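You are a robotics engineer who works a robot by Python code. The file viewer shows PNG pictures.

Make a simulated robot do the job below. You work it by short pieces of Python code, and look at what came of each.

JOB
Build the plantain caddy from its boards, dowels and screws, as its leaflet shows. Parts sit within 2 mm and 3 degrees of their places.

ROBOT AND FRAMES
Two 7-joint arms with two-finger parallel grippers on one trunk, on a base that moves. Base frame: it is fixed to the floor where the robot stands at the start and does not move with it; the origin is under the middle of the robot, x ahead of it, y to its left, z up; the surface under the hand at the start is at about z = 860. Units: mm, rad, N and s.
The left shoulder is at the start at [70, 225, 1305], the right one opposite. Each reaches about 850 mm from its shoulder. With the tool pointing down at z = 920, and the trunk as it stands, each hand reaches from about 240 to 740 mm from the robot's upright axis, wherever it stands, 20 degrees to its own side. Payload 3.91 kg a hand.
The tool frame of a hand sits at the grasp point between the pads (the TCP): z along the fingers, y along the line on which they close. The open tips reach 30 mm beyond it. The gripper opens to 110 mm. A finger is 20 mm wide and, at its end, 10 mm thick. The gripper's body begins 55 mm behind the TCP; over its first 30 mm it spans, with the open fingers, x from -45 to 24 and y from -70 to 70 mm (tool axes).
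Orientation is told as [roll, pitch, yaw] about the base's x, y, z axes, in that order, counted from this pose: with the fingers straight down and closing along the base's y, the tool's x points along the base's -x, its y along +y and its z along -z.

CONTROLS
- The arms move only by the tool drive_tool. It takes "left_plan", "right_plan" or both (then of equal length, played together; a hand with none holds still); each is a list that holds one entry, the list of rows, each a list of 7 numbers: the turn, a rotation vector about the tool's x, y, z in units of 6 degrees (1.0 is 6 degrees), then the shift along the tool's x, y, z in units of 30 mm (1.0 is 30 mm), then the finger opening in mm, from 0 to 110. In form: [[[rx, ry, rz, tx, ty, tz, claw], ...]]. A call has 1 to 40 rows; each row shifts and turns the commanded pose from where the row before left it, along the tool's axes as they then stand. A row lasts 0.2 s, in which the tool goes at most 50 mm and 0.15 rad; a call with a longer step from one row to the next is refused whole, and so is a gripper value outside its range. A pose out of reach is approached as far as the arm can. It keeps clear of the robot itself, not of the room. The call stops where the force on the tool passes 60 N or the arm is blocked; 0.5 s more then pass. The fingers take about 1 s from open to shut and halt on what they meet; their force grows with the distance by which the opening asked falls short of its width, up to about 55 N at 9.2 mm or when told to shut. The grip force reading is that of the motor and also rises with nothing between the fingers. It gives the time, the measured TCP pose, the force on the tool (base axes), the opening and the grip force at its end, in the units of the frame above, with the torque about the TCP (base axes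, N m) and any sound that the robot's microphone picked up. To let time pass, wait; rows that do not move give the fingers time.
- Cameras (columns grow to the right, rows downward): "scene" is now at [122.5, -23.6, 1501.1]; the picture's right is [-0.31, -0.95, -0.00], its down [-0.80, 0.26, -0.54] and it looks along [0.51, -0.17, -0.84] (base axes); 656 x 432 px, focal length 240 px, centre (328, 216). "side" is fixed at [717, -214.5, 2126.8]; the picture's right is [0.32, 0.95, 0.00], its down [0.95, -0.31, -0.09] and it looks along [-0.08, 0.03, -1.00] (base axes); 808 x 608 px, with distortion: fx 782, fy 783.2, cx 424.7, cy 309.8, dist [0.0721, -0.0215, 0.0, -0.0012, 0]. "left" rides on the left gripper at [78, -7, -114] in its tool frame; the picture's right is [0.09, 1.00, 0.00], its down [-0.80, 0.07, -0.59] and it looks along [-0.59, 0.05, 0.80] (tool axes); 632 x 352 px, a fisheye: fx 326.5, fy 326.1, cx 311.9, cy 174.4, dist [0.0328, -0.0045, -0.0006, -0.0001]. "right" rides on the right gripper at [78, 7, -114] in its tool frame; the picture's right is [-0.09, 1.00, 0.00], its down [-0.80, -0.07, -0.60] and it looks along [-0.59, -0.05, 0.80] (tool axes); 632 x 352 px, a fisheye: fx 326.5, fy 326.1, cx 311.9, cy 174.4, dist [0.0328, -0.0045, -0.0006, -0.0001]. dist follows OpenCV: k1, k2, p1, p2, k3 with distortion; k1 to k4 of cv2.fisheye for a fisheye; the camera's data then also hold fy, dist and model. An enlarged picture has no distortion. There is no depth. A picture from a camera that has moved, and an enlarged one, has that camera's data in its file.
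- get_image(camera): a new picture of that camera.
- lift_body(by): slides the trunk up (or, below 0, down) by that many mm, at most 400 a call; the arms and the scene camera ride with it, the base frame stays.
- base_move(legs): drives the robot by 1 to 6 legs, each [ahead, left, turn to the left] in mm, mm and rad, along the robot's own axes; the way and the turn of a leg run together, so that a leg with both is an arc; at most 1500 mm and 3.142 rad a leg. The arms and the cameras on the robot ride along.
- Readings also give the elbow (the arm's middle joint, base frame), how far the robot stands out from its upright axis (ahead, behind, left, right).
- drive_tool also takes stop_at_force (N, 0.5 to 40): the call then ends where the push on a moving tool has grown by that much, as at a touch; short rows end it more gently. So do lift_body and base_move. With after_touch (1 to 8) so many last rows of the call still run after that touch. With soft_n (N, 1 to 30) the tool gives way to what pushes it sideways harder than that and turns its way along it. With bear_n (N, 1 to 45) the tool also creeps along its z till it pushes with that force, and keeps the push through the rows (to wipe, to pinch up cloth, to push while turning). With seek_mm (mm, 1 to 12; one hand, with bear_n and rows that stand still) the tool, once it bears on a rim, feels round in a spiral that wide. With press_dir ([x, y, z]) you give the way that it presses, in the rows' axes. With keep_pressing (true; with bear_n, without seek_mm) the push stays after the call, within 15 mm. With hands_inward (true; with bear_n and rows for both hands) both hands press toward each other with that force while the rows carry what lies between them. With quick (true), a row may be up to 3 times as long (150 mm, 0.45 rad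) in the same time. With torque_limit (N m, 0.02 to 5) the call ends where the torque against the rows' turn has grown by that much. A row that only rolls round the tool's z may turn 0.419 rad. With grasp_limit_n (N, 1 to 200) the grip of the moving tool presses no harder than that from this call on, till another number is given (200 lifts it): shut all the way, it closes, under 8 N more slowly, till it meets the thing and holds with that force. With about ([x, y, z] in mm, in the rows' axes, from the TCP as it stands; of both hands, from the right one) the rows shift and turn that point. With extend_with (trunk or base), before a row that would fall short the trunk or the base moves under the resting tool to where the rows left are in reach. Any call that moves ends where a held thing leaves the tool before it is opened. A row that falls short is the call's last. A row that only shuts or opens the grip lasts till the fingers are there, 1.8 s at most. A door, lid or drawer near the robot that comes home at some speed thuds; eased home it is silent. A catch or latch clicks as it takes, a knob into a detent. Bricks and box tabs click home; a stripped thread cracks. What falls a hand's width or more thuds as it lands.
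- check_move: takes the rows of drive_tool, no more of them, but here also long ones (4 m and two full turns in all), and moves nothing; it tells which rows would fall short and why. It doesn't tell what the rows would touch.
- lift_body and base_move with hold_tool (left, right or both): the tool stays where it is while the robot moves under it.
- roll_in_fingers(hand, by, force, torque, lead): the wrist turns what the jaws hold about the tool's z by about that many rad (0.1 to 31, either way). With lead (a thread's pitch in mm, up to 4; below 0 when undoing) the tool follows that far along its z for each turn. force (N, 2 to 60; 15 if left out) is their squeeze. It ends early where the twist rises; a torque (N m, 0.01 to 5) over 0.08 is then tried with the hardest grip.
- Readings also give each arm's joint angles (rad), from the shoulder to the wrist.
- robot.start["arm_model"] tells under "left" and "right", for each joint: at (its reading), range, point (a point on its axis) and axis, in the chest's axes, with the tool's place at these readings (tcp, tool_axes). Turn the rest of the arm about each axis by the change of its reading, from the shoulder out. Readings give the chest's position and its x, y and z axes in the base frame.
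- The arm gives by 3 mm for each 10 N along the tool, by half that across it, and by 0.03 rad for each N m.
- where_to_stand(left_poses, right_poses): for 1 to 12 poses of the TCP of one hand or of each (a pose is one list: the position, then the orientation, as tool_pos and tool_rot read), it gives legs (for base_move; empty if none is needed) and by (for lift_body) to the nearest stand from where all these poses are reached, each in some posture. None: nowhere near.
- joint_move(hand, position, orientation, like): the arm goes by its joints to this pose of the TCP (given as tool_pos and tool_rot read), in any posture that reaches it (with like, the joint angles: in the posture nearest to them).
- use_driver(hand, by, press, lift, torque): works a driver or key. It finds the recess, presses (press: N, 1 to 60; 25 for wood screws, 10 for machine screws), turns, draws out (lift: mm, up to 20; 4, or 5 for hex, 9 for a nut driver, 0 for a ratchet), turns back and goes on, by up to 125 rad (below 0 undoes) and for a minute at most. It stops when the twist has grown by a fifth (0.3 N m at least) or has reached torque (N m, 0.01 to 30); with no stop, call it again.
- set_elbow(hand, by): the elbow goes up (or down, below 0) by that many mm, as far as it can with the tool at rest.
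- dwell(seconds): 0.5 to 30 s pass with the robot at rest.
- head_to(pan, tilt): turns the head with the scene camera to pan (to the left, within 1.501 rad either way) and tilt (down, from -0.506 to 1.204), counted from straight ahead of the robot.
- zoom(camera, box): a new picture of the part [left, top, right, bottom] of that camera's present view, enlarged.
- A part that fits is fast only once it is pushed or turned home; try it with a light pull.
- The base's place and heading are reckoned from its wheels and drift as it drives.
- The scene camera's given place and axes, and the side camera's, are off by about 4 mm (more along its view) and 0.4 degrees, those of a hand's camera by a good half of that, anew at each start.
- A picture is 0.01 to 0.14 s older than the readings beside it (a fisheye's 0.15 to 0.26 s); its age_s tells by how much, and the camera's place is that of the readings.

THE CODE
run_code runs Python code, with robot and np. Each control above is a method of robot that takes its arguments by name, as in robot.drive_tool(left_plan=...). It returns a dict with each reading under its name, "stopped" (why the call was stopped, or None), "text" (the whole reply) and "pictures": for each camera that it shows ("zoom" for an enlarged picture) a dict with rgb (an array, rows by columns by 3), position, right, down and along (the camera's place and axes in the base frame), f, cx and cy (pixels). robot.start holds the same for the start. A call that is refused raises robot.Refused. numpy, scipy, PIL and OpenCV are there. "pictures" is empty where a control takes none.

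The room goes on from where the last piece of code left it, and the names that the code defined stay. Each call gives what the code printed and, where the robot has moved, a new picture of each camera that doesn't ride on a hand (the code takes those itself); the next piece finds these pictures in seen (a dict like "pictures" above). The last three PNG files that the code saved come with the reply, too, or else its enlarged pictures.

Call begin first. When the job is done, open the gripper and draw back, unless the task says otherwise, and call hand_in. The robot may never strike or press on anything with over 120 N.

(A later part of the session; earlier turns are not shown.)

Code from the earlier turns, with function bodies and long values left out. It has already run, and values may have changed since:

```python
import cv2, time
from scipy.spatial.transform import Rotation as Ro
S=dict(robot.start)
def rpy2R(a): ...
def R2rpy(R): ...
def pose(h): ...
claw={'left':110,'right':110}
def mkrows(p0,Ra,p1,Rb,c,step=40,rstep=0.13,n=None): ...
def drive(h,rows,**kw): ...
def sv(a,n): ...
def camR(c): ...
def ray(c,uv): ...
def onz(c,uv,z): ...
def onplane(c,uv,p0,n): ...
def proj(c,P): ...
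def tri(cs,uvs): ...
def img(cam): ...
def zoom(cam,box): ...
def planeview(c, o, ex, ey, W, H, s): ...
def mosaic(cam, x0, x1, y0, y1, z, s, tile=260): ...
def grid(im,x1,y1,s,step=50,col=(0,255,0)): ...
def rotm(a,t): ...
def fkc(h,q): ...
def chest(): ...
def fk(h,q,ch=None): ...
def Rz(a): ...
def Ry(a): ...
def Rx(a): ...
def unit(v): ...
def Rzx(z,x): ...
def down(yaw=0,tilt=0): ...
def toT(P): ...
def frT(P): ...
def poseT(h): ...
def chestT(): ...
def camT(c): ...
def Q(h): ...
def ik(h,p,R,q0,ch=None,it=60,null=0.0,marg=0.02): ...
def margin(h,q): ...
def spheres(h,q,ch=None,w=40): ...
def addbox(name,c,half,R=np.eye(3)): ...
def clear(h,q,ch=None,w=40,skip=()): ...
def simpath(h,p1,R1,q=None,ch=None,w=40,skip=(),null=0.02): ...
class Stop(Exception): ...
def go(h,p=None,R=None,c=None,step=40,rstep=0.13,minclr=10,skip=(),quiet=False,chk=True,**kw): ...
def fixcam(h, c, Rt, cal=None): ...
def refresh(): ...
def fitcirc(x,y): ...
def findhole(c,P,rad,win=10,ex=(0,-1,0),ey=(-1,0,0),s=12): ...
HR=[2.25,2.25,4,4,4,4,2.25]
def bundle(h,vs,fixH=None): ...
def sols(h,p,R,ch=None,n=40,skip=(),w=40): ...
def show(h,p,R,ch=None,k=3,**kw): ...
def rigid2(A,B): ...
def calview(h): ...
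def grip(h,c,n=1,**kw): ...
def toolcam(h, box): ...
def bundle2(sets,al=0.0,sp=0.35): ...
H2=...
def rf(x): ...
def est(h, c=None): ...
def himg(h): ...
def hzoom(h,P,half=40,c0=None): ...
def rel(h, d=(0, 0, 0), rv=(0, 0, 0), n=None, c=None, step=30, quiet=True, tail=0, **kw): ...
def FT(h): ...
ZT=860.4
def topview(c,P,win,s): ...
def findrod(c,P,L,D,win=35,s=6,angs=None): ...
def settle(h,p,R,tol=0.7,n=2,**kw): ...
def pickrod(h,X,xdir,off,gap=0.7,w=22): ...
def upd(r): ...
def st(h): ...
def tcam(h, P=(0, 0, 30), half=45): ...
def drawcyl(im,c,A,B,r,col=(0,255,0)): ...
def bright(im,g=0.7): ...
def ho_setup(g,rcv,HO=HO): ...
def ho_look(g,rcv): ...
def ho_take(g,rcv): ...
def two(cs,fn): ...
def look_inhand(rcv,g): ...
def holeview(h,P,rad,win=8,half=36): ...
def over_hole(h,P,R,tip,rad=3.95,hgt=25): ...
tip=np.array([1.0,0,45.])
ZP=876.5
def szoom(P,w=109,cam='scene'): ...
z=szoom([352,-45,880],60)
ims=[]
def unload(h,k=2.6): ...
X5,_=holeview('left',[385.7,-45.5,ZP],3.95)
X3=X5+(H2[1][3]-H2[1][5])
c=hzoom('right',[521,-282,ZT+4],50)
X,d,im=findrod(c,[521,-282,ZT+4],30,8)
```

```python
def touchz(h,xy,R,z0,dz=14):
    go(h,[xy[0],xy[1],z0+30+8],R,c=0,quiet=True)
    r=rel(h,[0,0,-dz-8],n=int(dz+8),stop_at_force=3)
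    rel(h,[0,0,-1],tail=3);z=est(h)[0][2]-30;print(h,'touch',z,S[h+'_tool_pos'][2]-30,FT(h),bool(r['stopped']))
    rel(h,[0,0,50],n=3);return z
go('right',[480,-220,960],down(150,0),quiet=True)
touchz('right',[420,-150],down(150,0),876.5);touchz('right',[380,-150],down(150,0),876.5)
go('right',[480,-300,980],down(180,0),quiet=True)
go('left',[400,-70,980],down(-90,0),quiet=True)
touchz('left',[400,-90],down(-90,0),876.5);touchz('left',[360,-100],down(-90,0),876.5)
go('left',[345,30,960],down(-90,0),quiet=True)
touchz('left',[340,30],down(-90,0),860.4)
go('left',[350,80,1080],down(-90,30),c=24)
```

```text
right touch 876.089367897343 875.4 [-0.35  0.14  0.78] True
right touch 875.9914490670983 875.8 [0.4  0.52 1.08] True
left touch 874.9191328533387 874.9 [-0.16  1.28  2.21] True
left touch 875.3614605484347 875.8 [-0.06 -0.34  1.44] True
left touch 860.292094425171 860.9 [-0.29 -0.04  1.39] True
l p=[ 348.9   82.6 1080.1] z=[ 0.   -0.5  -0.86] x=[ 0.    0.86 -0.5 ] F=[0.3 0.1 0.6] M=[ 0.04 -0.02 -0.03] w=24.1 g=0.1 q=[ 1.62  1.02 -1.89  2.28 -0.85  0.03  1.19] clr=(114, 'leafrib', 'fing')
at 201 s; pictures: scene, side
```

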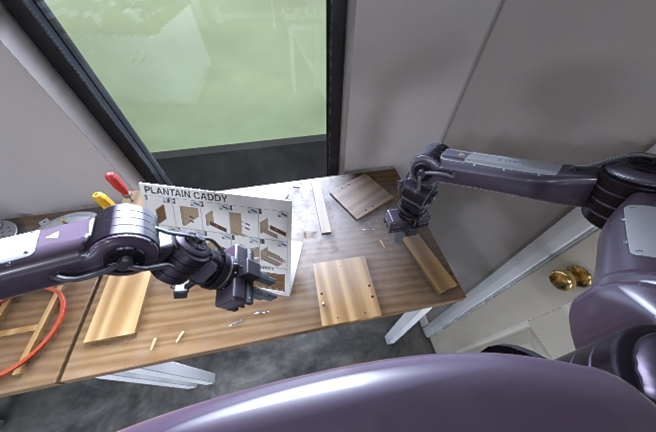

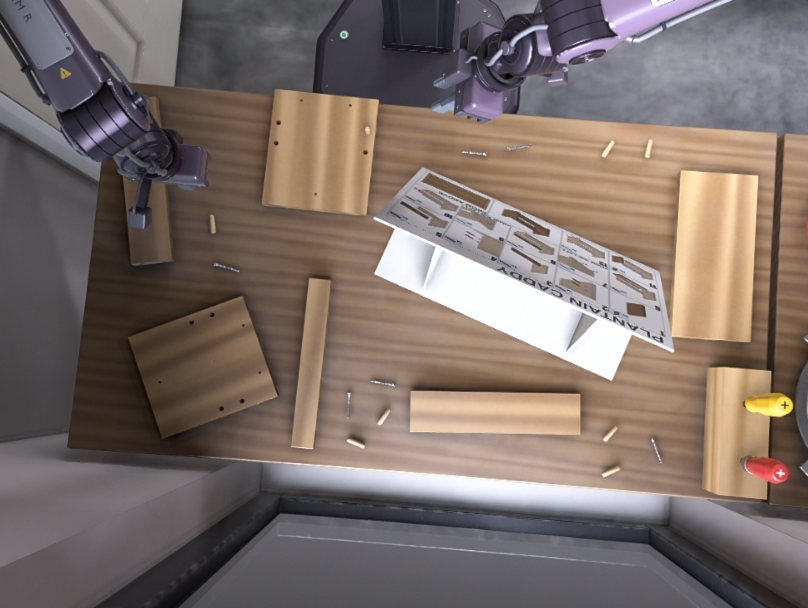

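```python
ZP=875.5;ZT=860.3
def presstop(h,P,R,Fmax=42,yoff=2.5,step=3,verbose=True):
    P=np.array(P,float);p=P+R[:,1]*yoff+[0,0,30]
    go(h,p+[0,0,10],R,c=0,quiet=True);pe,_=est(h)
    d=p-pe;rel(h,[d[0],d[1],d[2]+4],n=2)
    r=rel(h,[0,0,-14],n=14,stop_at_force=3)
    rel(h,[0,0,-0.5],tail=2)
    log=[(round(est(h)[0][2]-30,1),round(FT(h)[2]))]
    for i in range(22):
        rel(h,[0,0,-step],n=1,tail=2);log.append((round(est(h)[0][2]-30,1),round(FT(h)[2])))
        if FT(h)[2]>Fmax: break
    print([(float(a),b) for a,b in log]);unload(h);z=est(h)[0][2]-30
    rel(h,[0,0,35],n=3,tail=1);return z
go('left',[352,-45,960],down(-90,0),c=0,quiet=True)
print(presstop('left',X3+[0,0,18],down(-90,0)))
grip('left',24)
X5,_=holeview('left',[385.7,-45.5,ZP],3.95);X3=X5+(H2[1][3]-H2[1][5]);c=hzoom('left',[352,-45,885],40)
sv(drawcyl(bright(c['rgb']),c,X3,X3+[0,0,19],4),'z1.png')
```

```text
[(894.5, 1), (894.3, 10), (894.3, 18), (894.2, 25), (894.1, 33), (894.1, 41), (894.1, 48)]
894.1534835195677
at 216 s; pictures: scene, side, z1.png
```

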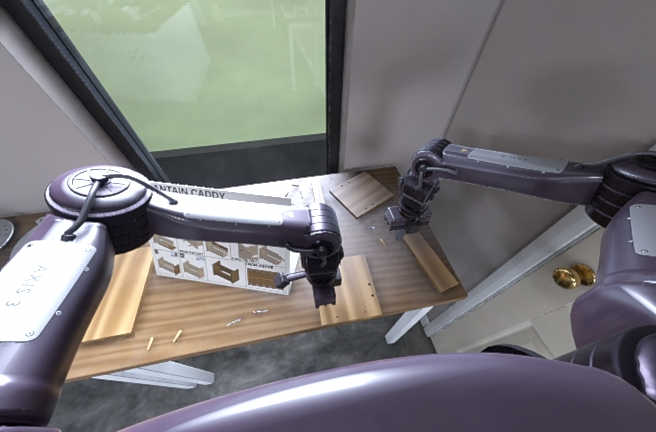

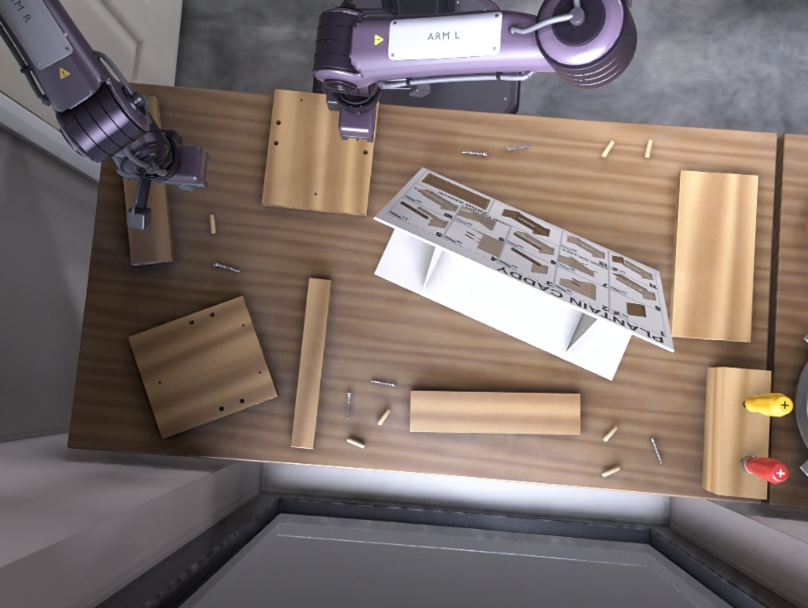

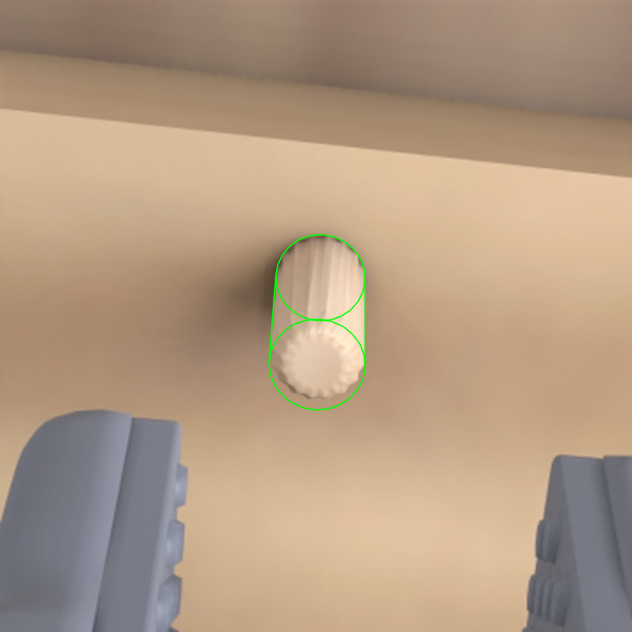

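```python
go('left',[350,80,1080],down(-90,30),quiet=True)
go('right',[525,-283,935],down(190,0),c=30,quiet=True)
c=hzoom('right',[521,-282,ZT+4],50)
X,d,im=findrod(c,[521,-282,ZT+4],30,8);print(X,d)
pickrod('right',X,-d,13.5)
c=tcam('right',(-8,0,26));im1=drawcyl(bright(c['rgb']),c,[2,0,26.7],[-28,0,26.7],4)
go('right',[400,-150,1040],down(150,30),quiet=True)
go('right',[370,-70,1040],down(90,45)@Rz(-60))
pg,Rg_=est('right');c=hzoom('left',pg+Rg_@[-10,0,26],30)
im=drawcyl(bright(c['rgb']),c,pg+Rg_@[1.4,0,26.7],pg+Rg_@[-28.6,0,26.7],4)
for s in(1,-1): cv2.polylines(im,[np.int32(proj(c,[pg+Rg_@v for v in[[10,s*3.5,0],[10,s*3.5,30],[-10,s*3.5,30],[-10,s*3.5,0]]])*16)],False,(255,0,0),1,cv2.LINE_AA,4)
print(Rg_.T@unit(pg-c['position']))
sv(np.hstack([im1,im]),'z1.png')
```

```text
[ 522.55 -282.85  864.3 ] [-0.98 -0.22  0.  ]
touch [ 536.28 -280.22  890.47] True
grip 5.8 54.9 [-0.11  0.08  0.19]
r p=[ 536.6 -279.2  931. ] z=[ 0.    0.01 -1.  ] x=[0.98 0.21 0.  ] F=[-0.5  0.3 -0.2] M=[ 0.01  0.   -0.03] w=5.8 g=55.5 q=[ 1.4   0.73 -1.87  1.29 -1.13 -0.01 -1.2 ] clr=(124, 'table', 'body')
r p=[ 372.1  -69.3 1039. ] z=[ 0.    0.71 -0.7 ] x=[ 0.87 -0.35 -0.35] F=[ 1.  -0.8  1. ] M=[-0.    0.01  0.03] w=5.8 g=55.0 q=[ 1.37  1.11 -1.86  2.14 -0.57  0.14 -0.12] clr=(98, 'wall', 'upper')
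[ 0.53  0.74 -0.41]
at 230 s; pictures: scene, side, z1.png
```

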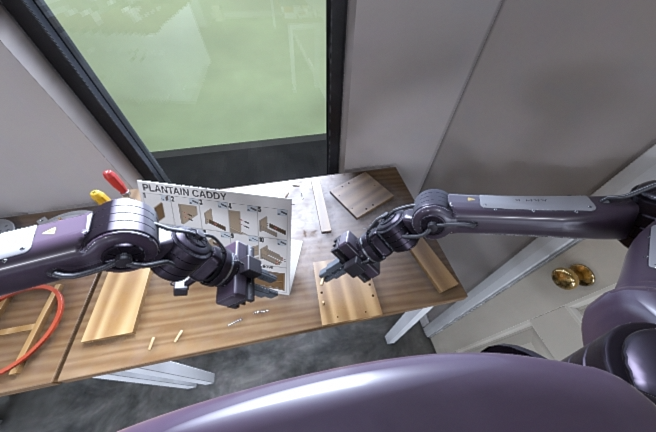

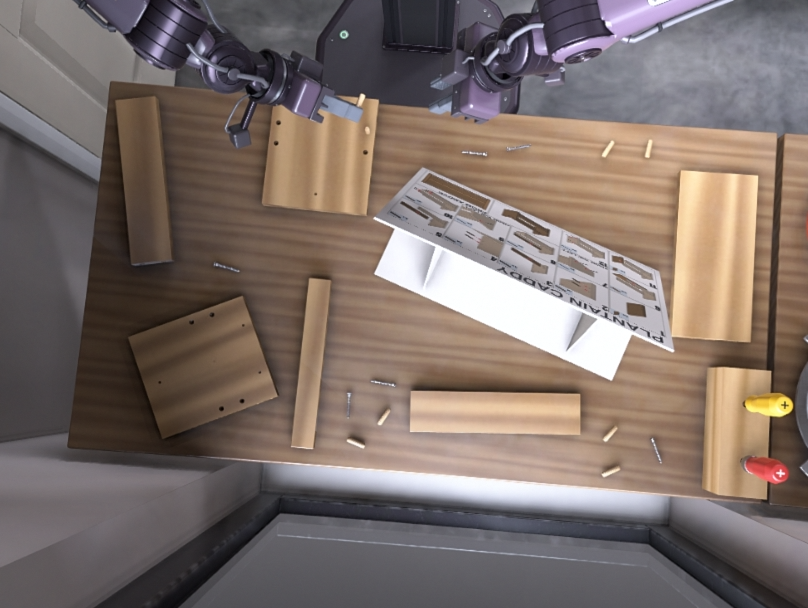

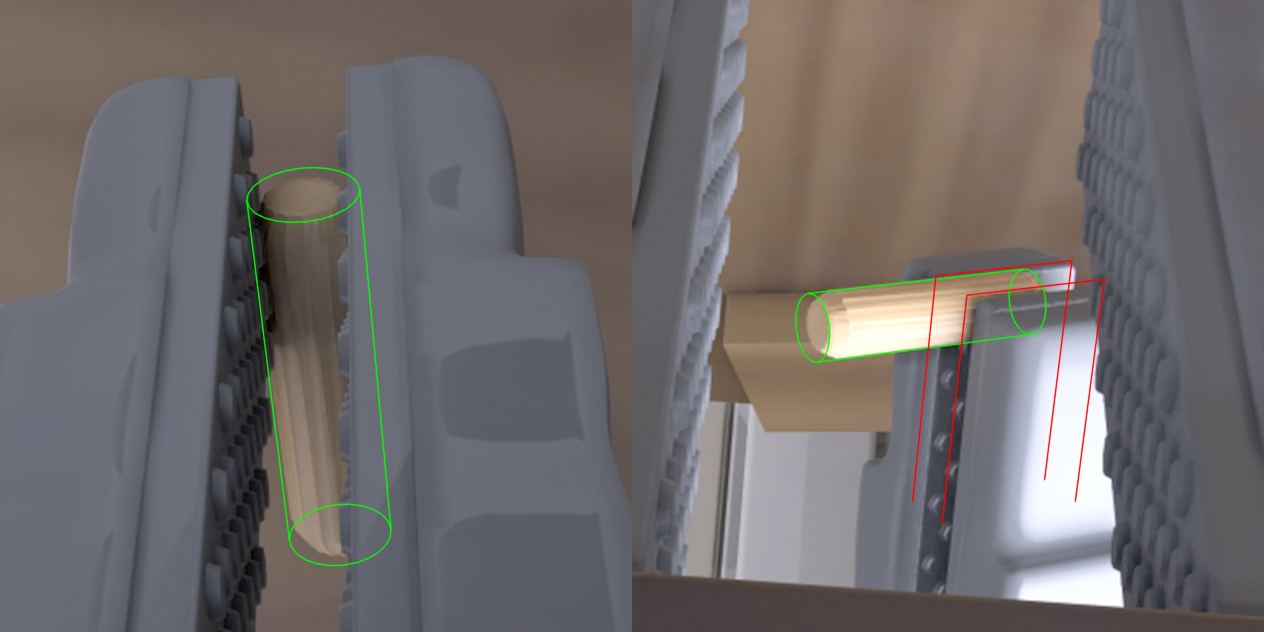

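```python
Rg,Rr=ho_setup('right','left')
ho_take('right','left')
def side_look(rcv,g):
    # receiver rolls so that the giver's camera sees the dowel from the side
    p,R=est(rcv);sg=1 if rcv=='left' else -1
    ca=tcam(rcv,(0,0,32),36)
    rel(g,est(g)[1]@[10,0,-20],n=2)
    go(rcv,None,R@Rz(-75*sg),quiet=True);p,R=est(rcv)
    cb=hzoom(g,p+R@[0,0,32],25)
    i1=drawcyl(bright(ca['rgb']),ca,[0,0,14.9],[0,0,44.9],4)
    i2=drawcyl(bright(cb['rgb']),cb,p+R@[0,0,14.9],p+R@[0,0,44.9],4)
    for s in(1,-1): cv2.polylines(i2,[np.int32(proj(cb,[p+R@v for v in[[10,s*3.5,0],[10,s*3.5,30],[-10,s*3.5,30],[-10,s*3.5,0]]])*16)],False,(255,0,0),1,cv2.LINE_AA,4)
    print(R.T@unit(p-cb['position']));sv(np.hstack([i1,i2]),'z1.png');return ca,cb,p,R
ca,cb,p,R=side_look('left','right')
```

```text
r p=[ 369.3  -58.1 1050.8] z=[-0.    0.71 -0.71] x=[-0.   -0.71 -0.71] F=[-0.8 -0.7 -0.8] M=[-0.01  0.03  0.  ] w=5.8 g=55.2 q=[ 1.33  1.1  -1.76  2.16 -0.63  0.12  0.97] clr=(101, 'leaf', 'fing')
l p=[ 369.8   23.9 1092.6] z=[ 0.01 -0.71 -0.71] x=[ 0.    0.71 -0.71] F=[-0.3 -0.4 -0.1] M=[ 0.01  0.01 -0.03] w=24.0 g=0.0 q=[ 1.54  0.97 -1.84  2.2  -0.61  0.11  1.17] clr=(99, 'leaf', 'fing')
both 6.2 [ 0.2  -0.28  0.25] [-0.48  0.09 -0.05]
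l p=[ 369.1   -9.4 1065.9] z=[ 0.   -0.71 -0.71] x=[-0.    0.71 -0.71] F=[ 0.9 -0.4  0.1] M=[-0.01 -0.    0.01] w=6.2 g=55.1 q=[ 1.46  0.84 -1.85  2.13 -0.56  0.02  1.17] clr=(91, 'leaf', 'body')
[ 0.14  0.72 -0.68]
at 241 s; pictures: scene, side, z1.png
```

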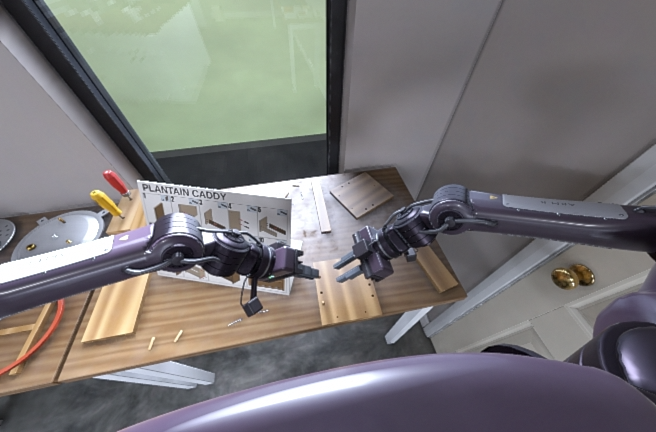

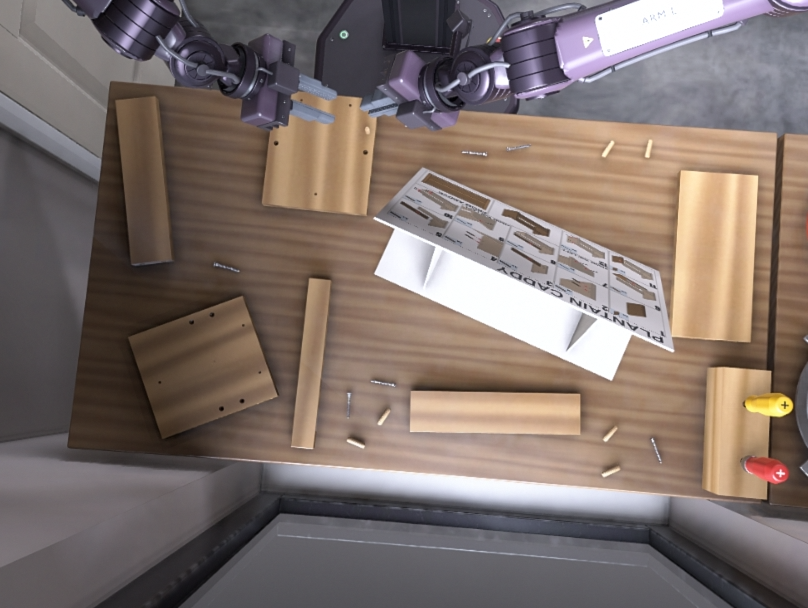

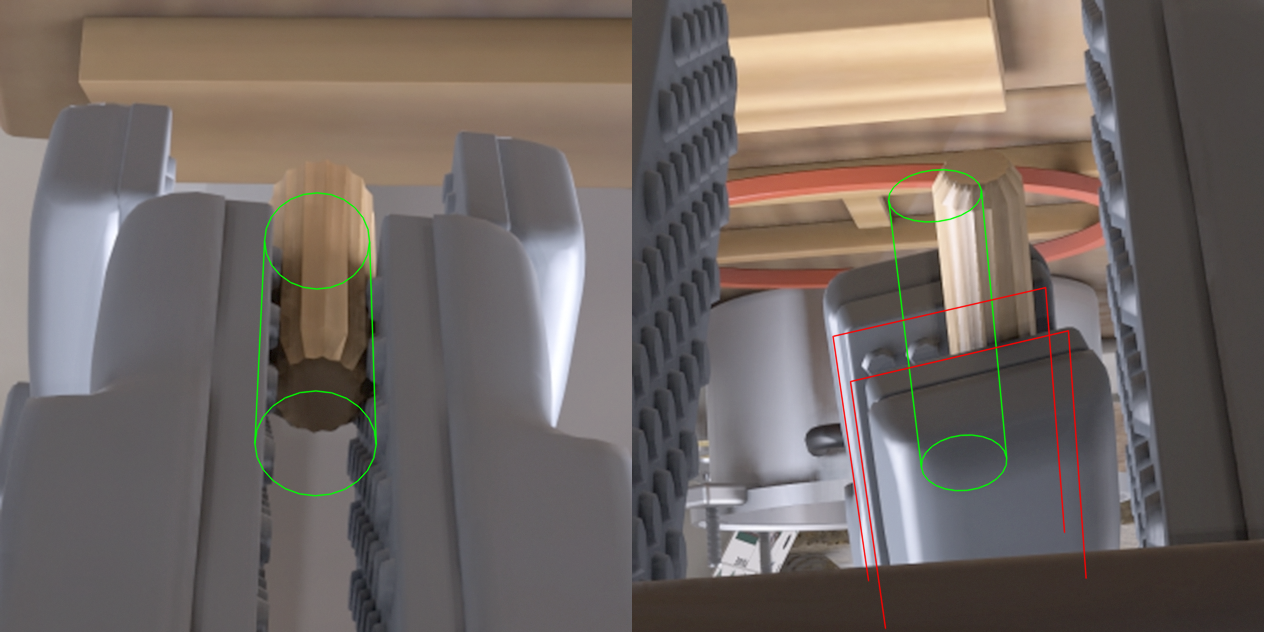

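```python
def rowof(h,d,rv=(0,0,0),R=None):
    R=poseT(h)[1] if R is None else R
    return [float(x) for x in[*(R.T@np.array(rv,float)/6),*(R.T@np.array(d,float)/30),claw[h]]]
def nudge(h,d,rv=(0,0,0),up=(0,0,5)):
    up=np.array(up,float);z=rowof(h,(0,0,0))
    r=drive(h,[rowof(h,np.array(d)+up,rv),z,rowof(h,-up/2),rowof(h,-up/2),z,z])
    if r['stopped']: raise Stop(r['stopped'])
def over_hole(h,P,R,tip,rad=3.95,hgt=22,tol=0.35,finder=None):
    P=np.array(P,float);go(h,P+[0,0,hgt+25]-R@tip,R,quiet=True)
    pe,Re=est(h);rel(h,P+[0,0,hgt]-R@tip-pe,np.rad2deg(Ro.from_matrix(R@Re.T).as_rotvec()),n=3,tail=2)
    for i in range(4):
        X,c=(finder or holeview)(h,P,rad);p,Re=c['tool'];T=p+Re@tip;e=X-T;print('hole',X,'err',e)
        if np.hypot(*e[:2])<tol or i==3: break
        nudge(h,[e[0]*.85,e[1]*.85,0])
    return X,e
def insert_dowel(h,P,R,tip,Fmax=22):
    X,e=over_hole(h,P,R,tip)
    rel(h,[e[0]*.7,e[1]*.7,e[2]+3],n=4,tail=1)
    r=rel(h,[0,0,-14],n=14,stop_at_force=6);p,Re=est(h);dep=X[2]-(p+Re@tip)[2];print('first stop depth',dep,FT(h))
    if dep<2.5:
        r=drive(h,[rowof(h,(0,0,0))]*3,bear_n=12,seek_mm=3);p,Re=est(h);dep=X[2]-(p+Re@tip)[2];print('after seek',dep,FT(h))
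        if dep<2.5: raise Stop('not in hole')
    log=[]
    for i in range(12):
        rel(h,[0,0,-2],n=1,tail=2);p,Re=est(h);F=FT(h);log.append((float(round(X[2]-(p+Re@tip)[2],1)),round(F[2])))
        if F[2]>Fmax or p[2]-30<X[2]+1.5: break
    print(log);unload(h);grip(h,22);rel(h,[0,0,30],n=2,tail=1)
    return X
go('right',[420,-270,1000],down(150,0),quiet=True)
tip=np.array([2.8,0,46.5])
X5=insert_dowel('left',X5,down(-90,0),tip)
print(presstop('left',X5+[0,0,19],down(-90,0)))
grip('left',24);c=hzoom('left',(X5+X3)/2,60);sv(bright(c['rgb']),'z1.png')
```

```text
hole [385.96 -45.96 875.5 ] err [  0.07   0.16 -22.25]
first stop depth 5.928534646399839 [ 0.55 -0.53 -2.  ]
[(5.5, 3), (6.6, 6), (7.3, 8), (8.5, 12), (11.9, 12), (13.0, 13), (13.8, 15), (15.0, 17), (16.3, 19)]
[(894.7, 1), (894.6, 10), (894.2, 14), (895.1, 22), (893.9, 29), (894.8, 37), (894.8, 45)]
894.704148293757
at 273 s; pictures: scene, side, z1.png
```

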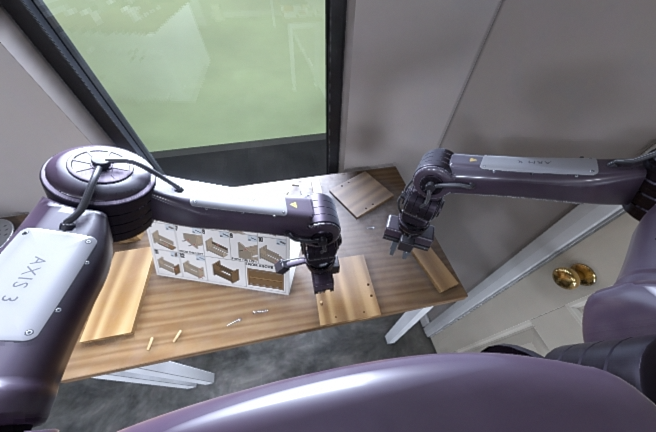

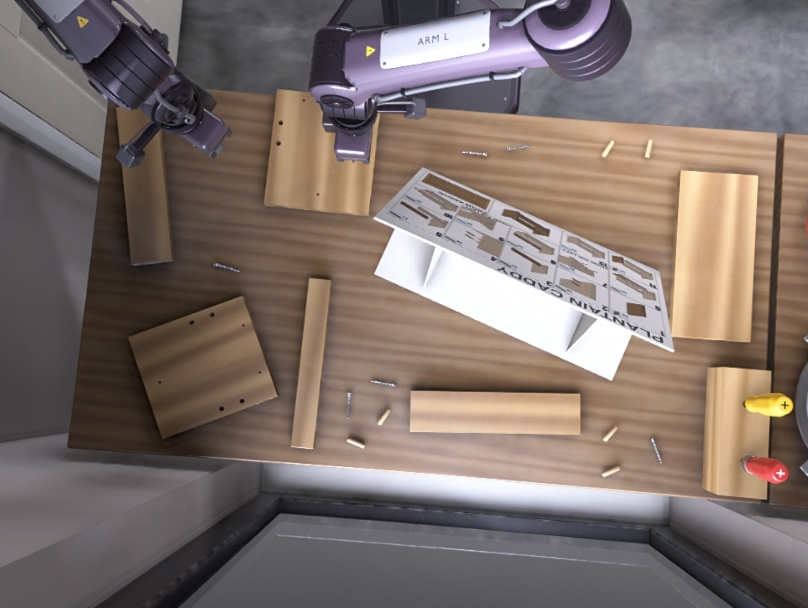

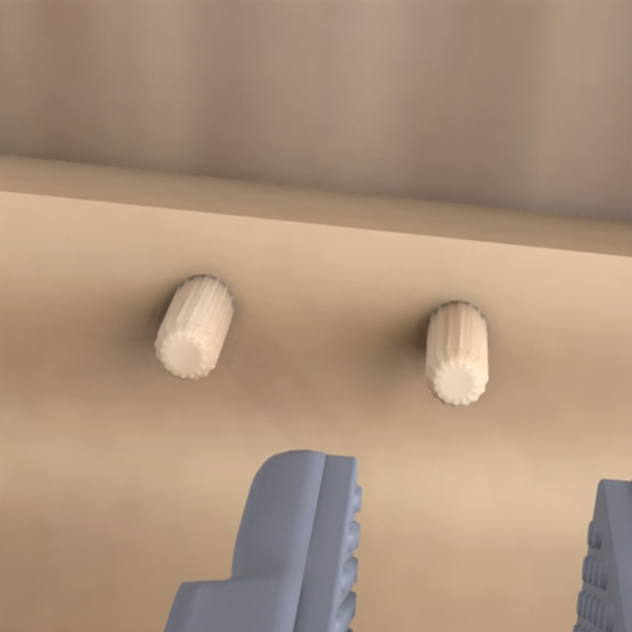

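```python
go('left',[350,100,1080],down(-90,20),quiet=True)
go('right',[400,-350,1000],down(60,0),c=100,quiet=True)
go('right',[345,-400,960],down(10,25))
c=hzoom('right',[325,-412,868],70);sv(bright(c['rgb']),'z1.png');cR1=c
z=szoom([457,-404,875],240,'side');im,m,toW,toI=topview(z,[457,-404,ZP],160,3);sv(im,'z2.png');print(toW((0,0)))
```

```text
r p=[ 346.2 -400.3  960.4] z=[ 0.41  0.07 -0.91] x=[-0.89 -0.17 -0.42] F=[0.8 0.6 0.6] M=[0.02 0.02 0.01] w=99.5 g=0.1 q=[ 1.28  1.8  -2.01  2.13 -0.45 -0.3   1.48] clr=(58, 'wall', 'upper')
[ 617.  -244.   875.5]
at 281 s; pictures: scene, side, z1.png, z2.png
```

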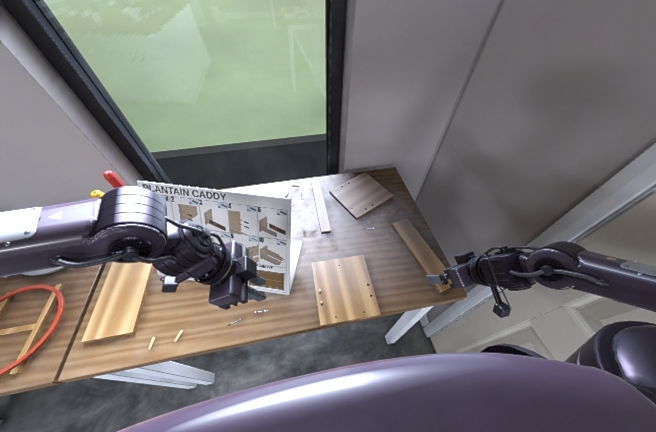

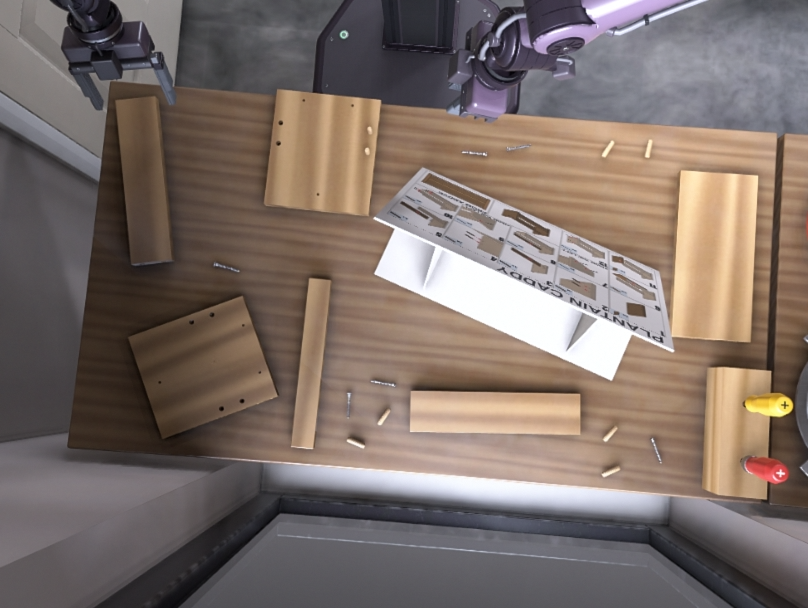

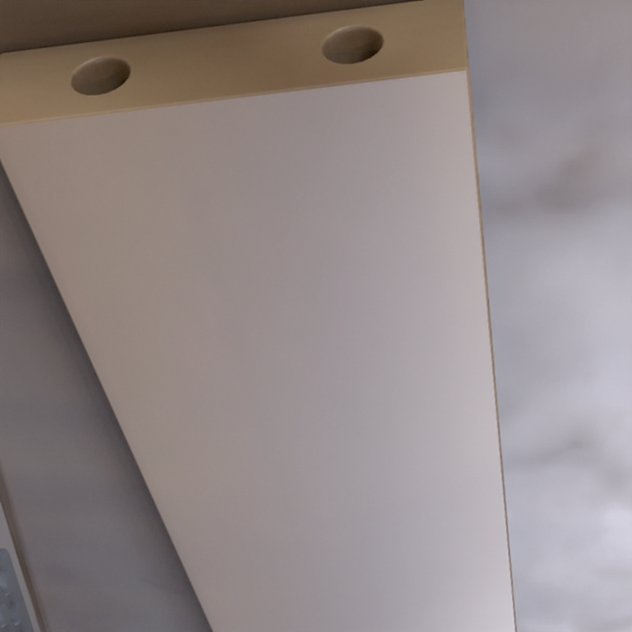

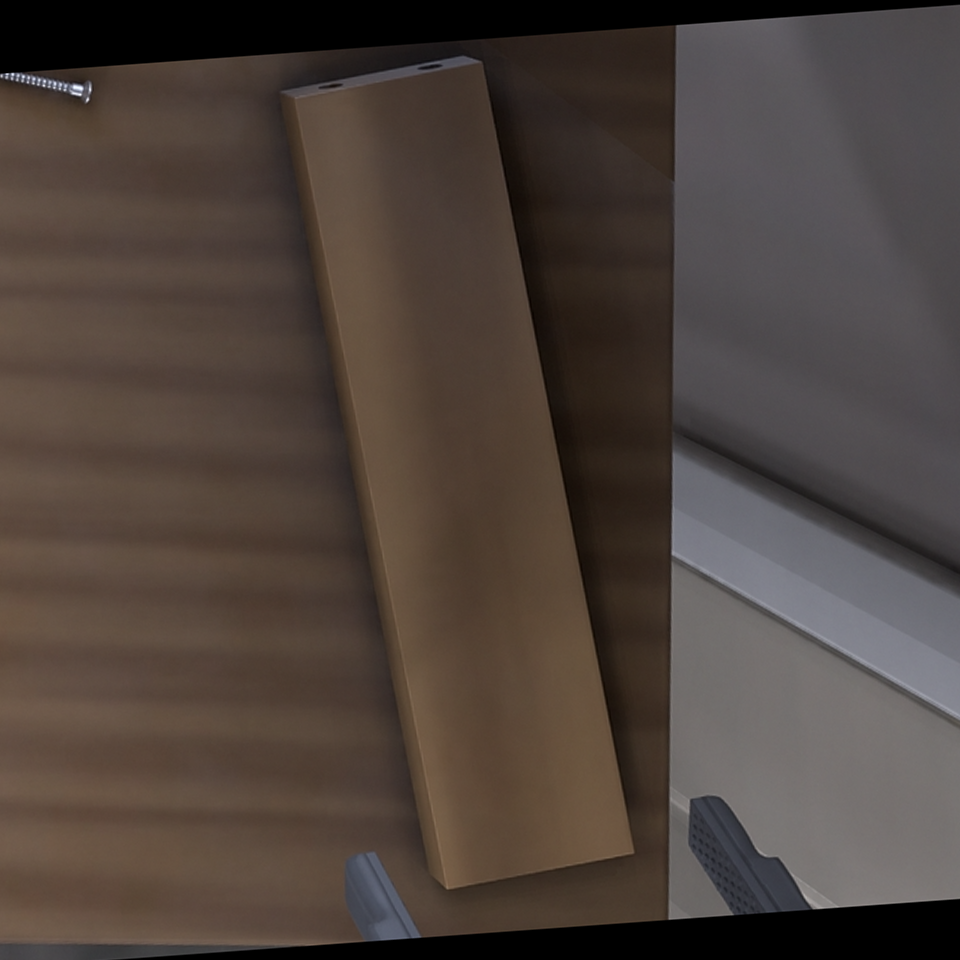

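```python
def edgefit(c,A,B,search=3.0,n=40,nrm=None,trim=0.08):
    # refine the image of the 3D edge A-B; returns offsets (mm) along nrm at A and B
    from scipy.ndimage import map_coordinates as mc
    A=np.array(A,float);B=np.array(B,float);d=unit(B-A);nrm=np.cross([0,0,1],d) if nrm is None else unit(nrm)
    ts=np.linspace(trim,1-trim,n);os_=np.arange(-search,search+.01,0.05)
    P=A+ts[:,None,None]*(B-A)+os_[None,:,None]*nrm
    uv=proj(c,P.reshape(-1,3)).reshape(n,-1,2);H_,W_=c['rgb'].shape[:2]
    ok=((uv>2)&(uv<[W_-3,H_-3])).all((1,2))
    if ok.sum()<5: return None
    g=np.log(cv2.GaussianBlur(c['rgb'].astype(np.float32),(0,0),0.8)+15)
    pr=np.stack([mc(g[...,k],[uv[ok,:,1],uv[ok,:,0]],order=1) for k in range(3)],-1)
    gr=np.linalg.norm(np.gradient(cv2.GaussianBlur(pr,(9,1),0),axis=1),axis=2);t=ts[ok];best=(-1,)
    tt=(t-t[0])/(t[-1]-t[0]);m=len(os_)
    for a in range(m):
        idx=np.clip(np.round(a+(np.arange(m)[:,None]-a)*tt[None,:]).astype(int),0,m-1)
        sc=np.sqrt(gr[np.arange(len(t))[None,:],idx]).mean(1);b=sc.argmax()
        if sc[b]>best[0]: best=(sc[b],os_[a],os_[b])
    _,a,b=best;return A+t[0]*(B-A)+a*nrm,A+t[-1]*(B-A)+b*nrm
c=hzoom('right',[330,-418,868],95);sv(bright(c['rgb']),'z1.png');cR1=c
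c=hzoom('right',[470,-396,875],110);sv(bright(c['rgb']),'z2.png');cR2=c
```

```text
at 281 s; pictures: z1.png, z2.png
```

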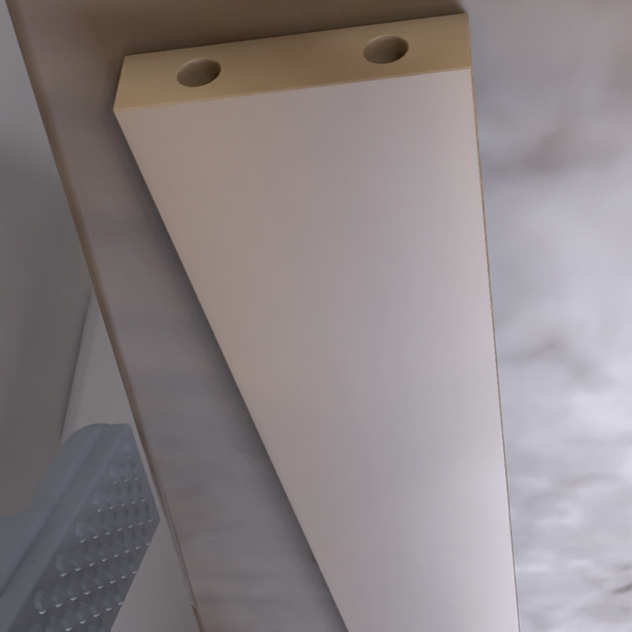

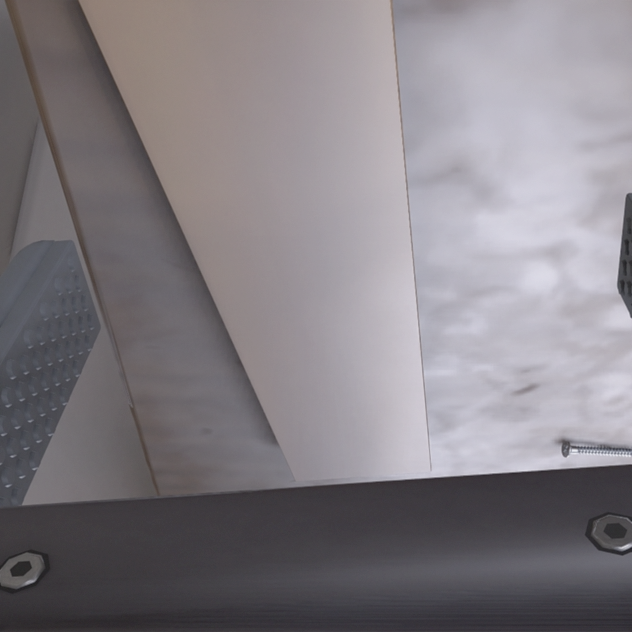

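```python
A,B=onz(cR1,[(113.5,110),(471,68)],ZP);Cc,D=onz(cR2,[(295,480),(430,471)],ZP)
print(A,B,Cc,D,np.linalg.norm(A-B),np.linalg.norm(A-Cc),np.linalg.norm(B-D))
dl=unit((Cc+D-A-B));w=unit(B-A)
for uv in[(199,72.5),(386,50),(125,56),(468,14)]:
    P=onplane(cR1,uv,A,np.cross(w,[0,0,1]));print((P-A)@w,P[2])
RL=268.;cen=(A+B)/2+dl*RL/2;print(cen,np.rad2deg(np.arctan2(dl[1],dl[0])))
def pickboard(h,cen,xdir,wopen,gap=1.0,z0=50):
    xdir=unit([xdir[0],xdir[1],0]);R=Rzx([0,0,-1],xdir);p=np.array([cen[0],cen[1],ZT+30])
    go(h,p+[0,0,z0],R,c=wopen,quiet=True);pe,Re=est(h)
    rel(h,p+[0,0,22]-pe,np.rad2deg(Ro.from_matrix(R@Re.T).as_rotvec()),n=3,tail=1);pe,_=est(h)
    d=p-pe;d[2]-=2
    r=rel(h,d,n=14,stop_at_force=3)
    if not r['stopped']: r=rel(h,[0,0,-3],n=3,stop_at_force=3)
    pe=est(h)[0];print('touch',pe,bool(r['stopped']))
    if pe[2]>ZT+33: raise Stop('touched high')
    rel(h,[0,0,gap],n=1)
    grip(h,0,3);print('grip',S[h+'_gripper_width'],S[h+'_grasp_force'],FT(h));return est(h)
go('right',[420,-380,990],down(100,0),quiet=True)
pG,RG=pickboard('right',cen,dl,88);print(pG,np.round(RG,4).tolist())
rel('right',[0,0,30],n=4,tail=4);print(st('right'))
c=tcam('right',(0,0,20),110);sv(bright(c['rgb']),'z1.png')
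```

```text
[ 339.42 -455.63  875.5 ] [ 326.61 -393.14  875.5 ] [ 601.97 -400.95  875.5 ] [ 589.71 -338.89  875.5 ] 63.77921752231562 268.1812931196459 268.63589536673595
14.797972015816685 867.4369134757688
48.94687136378872 867.4013903024348
-0.07732865062392809 859.5942811525334
63.94626299531591 859.5174024182355
[ 464.23 -397.19  875.5 ] 11.70789941327365
touch [ 464.88 -396.93  890.44] True
grip 63.7 55.2 [-0.03 -0.06  0.14]
[ 463.84 -397.88  890.52] [[0.9798, 0.1998, -0.0003], [0.1998, -0.9798, -0.0022], [-0.0007, 0.0021, -1.0]]
r p=[ 464.7 -397.8  921.4] z=[ 0. -0. -1.] x=[ 0.98  0.2  -0.  ] F=[-0.1  0.2 -1.4] M=[-0.02  0.01  0.03] w=63.7 g=55.3 q=[ 1.51  1.07 -2.08  1.49 -1.    0.01 -1.33] clr=(103, 'wall', 'upper')
at 296 s; pictures: scene, side, z1.png
```

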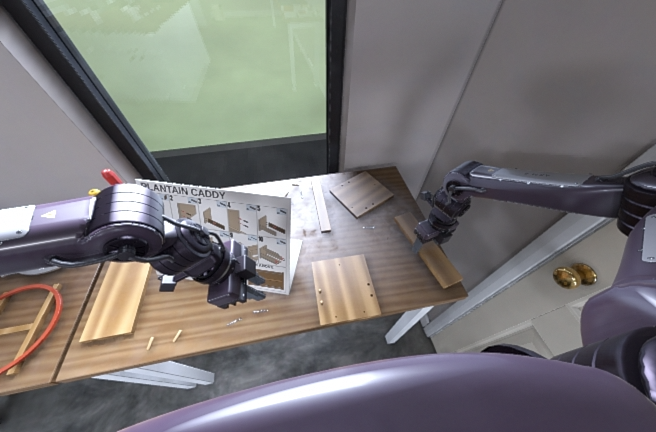

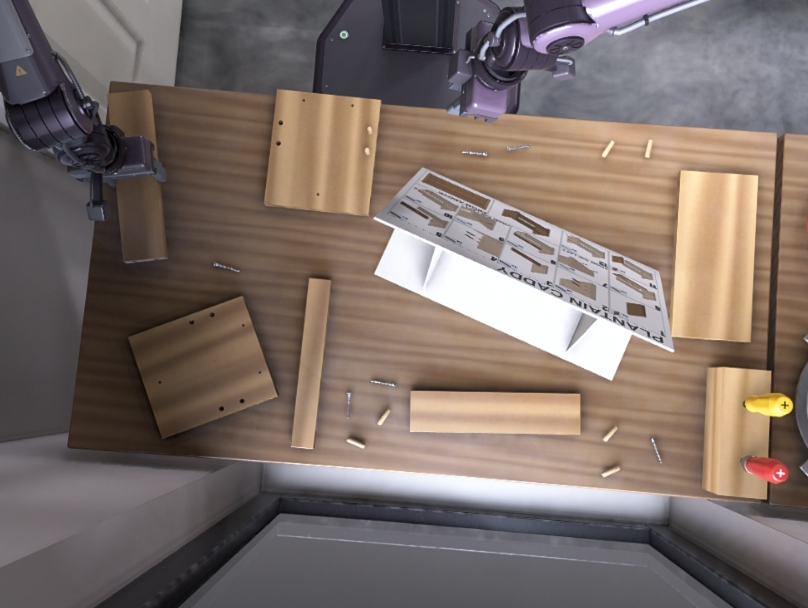

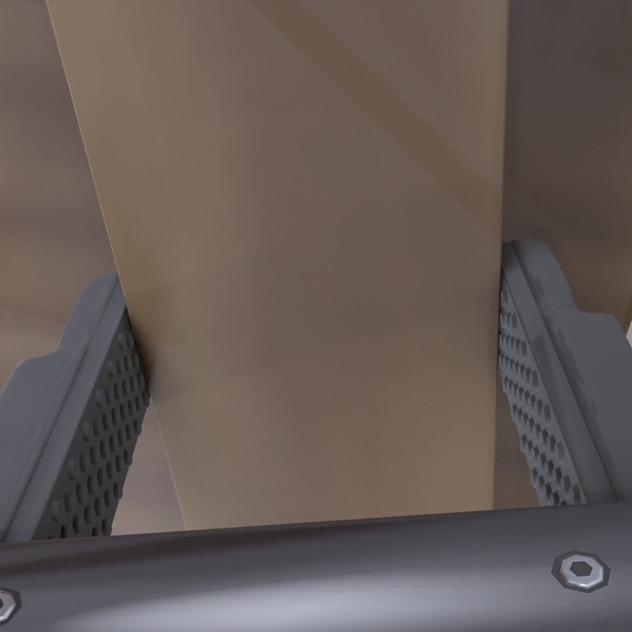

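```python
ZP=875.8;ZT=860.1
PH=np.array([[14,-40],[14,40],[54,-73],[54,73],[88,-73],[88,73],[166,0]],float)  # provisional panel pattern (H,W)
Rm_,tm_=rigid2(H2[1],PH);print((H2[1]@Rm_.T+tm_)[:,:2])
def panel_fit(h,guess,idx,z=None,win=9):
    c0=himg(h);got={}
    for i in idx:
        P=np.array([*guess[i][:2],ZP if z is None else z]);uv=proj(c0,P)
        if not(15<uv[0]<617 and 3<uv[1]<190): continue
        c=hzoom(h,P,36,c0);X,r,e,im=findhole(c,P,HR[i],win)
        if e<0.12 and abs(r-HR[i])<0.4: got[i]=X
    R_,t_=rigid2(PH[list(got)],list(got.values()));Hh_=np.c_[PH,np.zeros(7)]@R_.T+t_;Hh_[:,2]=P[2]
    print('panel',list(got),'res',np.round(max(np.linalg.norm(Hh_[i]-got[i]) for i in got),2),'yaw',round(np.rad2deg(np.arctan2(R_[1,0],R_[0,0])),2),t_)
    return Hh_,R_,t_
go('left',[380,-80,1020],down(-90,5),c=100,quiet=True)
HA,RA,tA=panel_fit('left',H2[1],[0,1,2,4,6]);print(HA)
go('left',[360,110,1020],down(-90,20),c=0,quiet=True)
go('right',[430,-330,1060],down(191,0),quiet=True)
go('right',[400,-270,1070],down(270,0))
Rrail=RA@Rzx([0,1,0],[0,0,1])
go('right',[380,-200,1080],Rrail)
```

```text
[[ 13.3  -40.09]
 [ 13.3   40.09]
 [ 54.4  -73.15]
 [ 54.4   73.17]
 [ 88.48 -73.18]
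 [ 88.47  73.16]
 [165.65  -0.  ]]
panel [0, 1, 2, 4, 6] res 0.52 yaw -0.73 [ 297.28 -113.09    0.  ]
[[ 310.77 -153.26  875.8 ]
 [ 311.79  -73.27  875.8 ]
 [ 350.35 -186.77  875.8 ]
 [ 352.21  -40.78  875.8 ]
 [ 384.34 -187.2   875.8 ]
 [ 386.21  -41.22  875.8 ]
 [ 463.27 -115.21  875.8 ]]
r p=[ 400.7 -269.1 1070.9] z=[-0.  0. -1.] x=[-0.  1.  0.] F=[-0.5 -0.  -1.4] M=[ 0.   -0.01  0.  ] w=63.7 g=55.0 q=[ 1.91  1.11 -2.07  2.1  -1.33  0.04 -2.18] clr=(98, 'wall', 'upper')
r p=[ 379.2 -200.5 1078.8] z=[ 0.01  1.   -0.  ] x=[-0.  0.  1.] F=[-0.5 -0.1 -1.9] M=[-0.02  0.01  0.03] w=63.7 g=54.9 q=[ 1.22  1.36 -2.08  1.78  0.28  1.15 -2.17] clr=(68, 'wall', 'upper')
at 307 s; pictures: scene, side, 712_zoom.png, 713_zoom.png, 714_zoom.png
```

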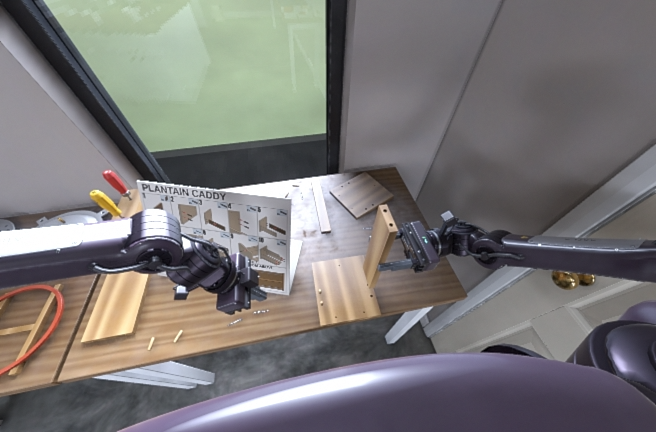

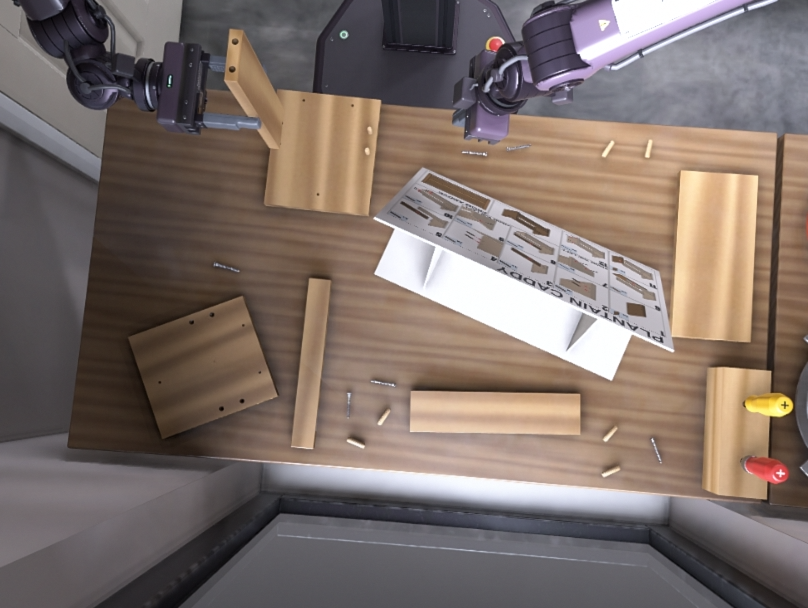

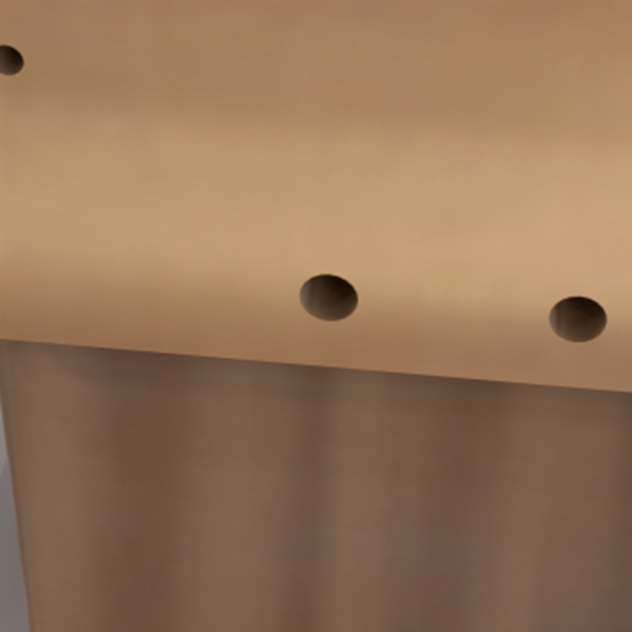

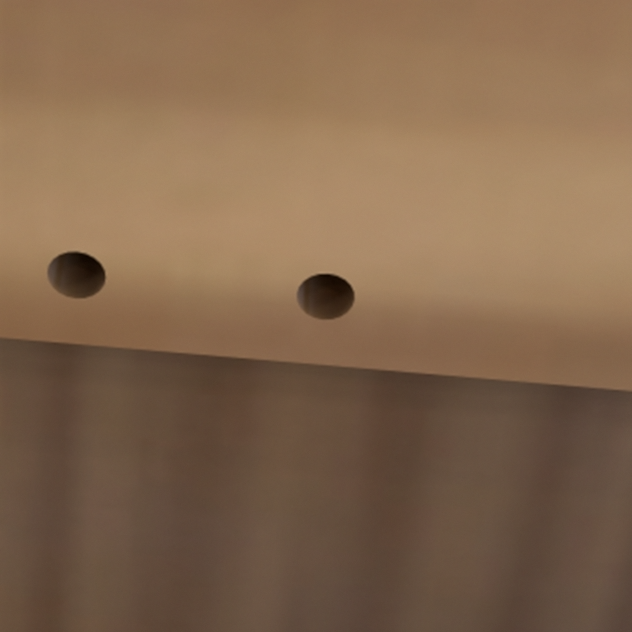

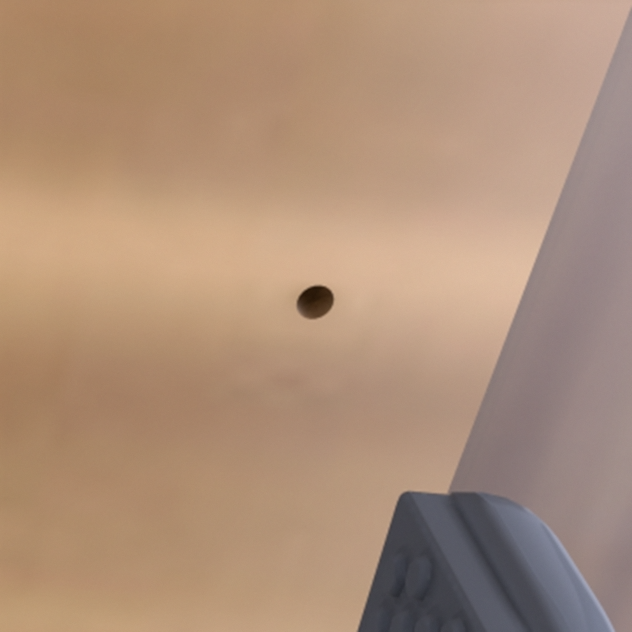

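```python
PH=np.array([[13,-40],[13,40],[54,-73],[54,73],[88,-73],[88,73],[165.2,0]],float)
def drawbox(im,c,p,R,lo,hi,col=(0,255,0)):
    lo=np.array(lo,float);hi=np.array(hi,float)
    for a in range(3):
        b,d=[k for k in range(3) if k!=a]
        for i in(lo[b],hi[b]):
            for j in(lo[d],hi[d]):
                P=np.zeros((30,3));P[:,a]=np.linspace(lo[a],hi[a],30);P[:,b]=i;P[:,d]=j
                Wd=p+P@R.T;ok=((Wd-c['position'])@c['along'])>30
                if ok.sum()>1: cv2.polylines(im,[np.int32(np.clip(proj(c,Wd[ok]),-5000,5000)*16)],False,col,1,cv2.LINE_AA,4)
    return im
foot=np.array([-134,0,22.4]);M35=(HA[3]+HA[5])/2
go('right',M35+[0,0,19+40]-Rrail@foot,Rrail)
pe,Re=est('right');rel('right',M35+[0,0,19+10]-Rrail@foot-pe,np.rad2deg(Ro.from_matrix(Rrail@Re.T).as_rotvec()),n=3,tail=2)
go('left',[366,62,958],down(-90,20))
pr,Rr_=est('right');print(pr+Rr_@foot,np.rad2deg(Ro.from_matrix(Rrail@Rr_.T).as_rotvec()))
c=hzoom('left',M35+[0,0,20],60);im=bright(c['rgb'])
drawbox(im,c,pr,Rr_,[-134,-32,14.4],[134,32,30.4])
for i in(3,5): drawcyl(im,c,HA[i],HA[i]+[0,0,19],4,(255,0,0))
sv(im,'z1.png');sv(bright(szoom(M35+[0,0,20])['rgb']),'z2.png')
```

```text
r p=[ 371.2  -63.8 1068.6] z=[ 0.02  1.   -0.  ] x=[-0.  0.  1.] F=[-0.4  0.1 -2.1] M=[-0.03 -0.    0.01] w=63.7 g=55.5 q=[ 1.21  1.11 -2.13  1.93  0.36  0.76 -2.19] clr=(97, 'wall', 'upper')
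l p=[367.1  62.  957.3] z=[ 0.   -0.34 -0.94] x=[-0.01  0.94 -0.34] F=[1.  0.7 0.6] M=[ 0.02 -0.01  0.  ] w=0.1 g=42.4 q=[ 1.56  0.66 -2.13  2.02 -0.72 -0.13  1.23] clr=(39, 'leaf', 'fing')
[368.26 -42.13 904.82] [-0.2   0.03 -0.28]
at 311 s; pictures: scene, side, z1.png, z2.png
```

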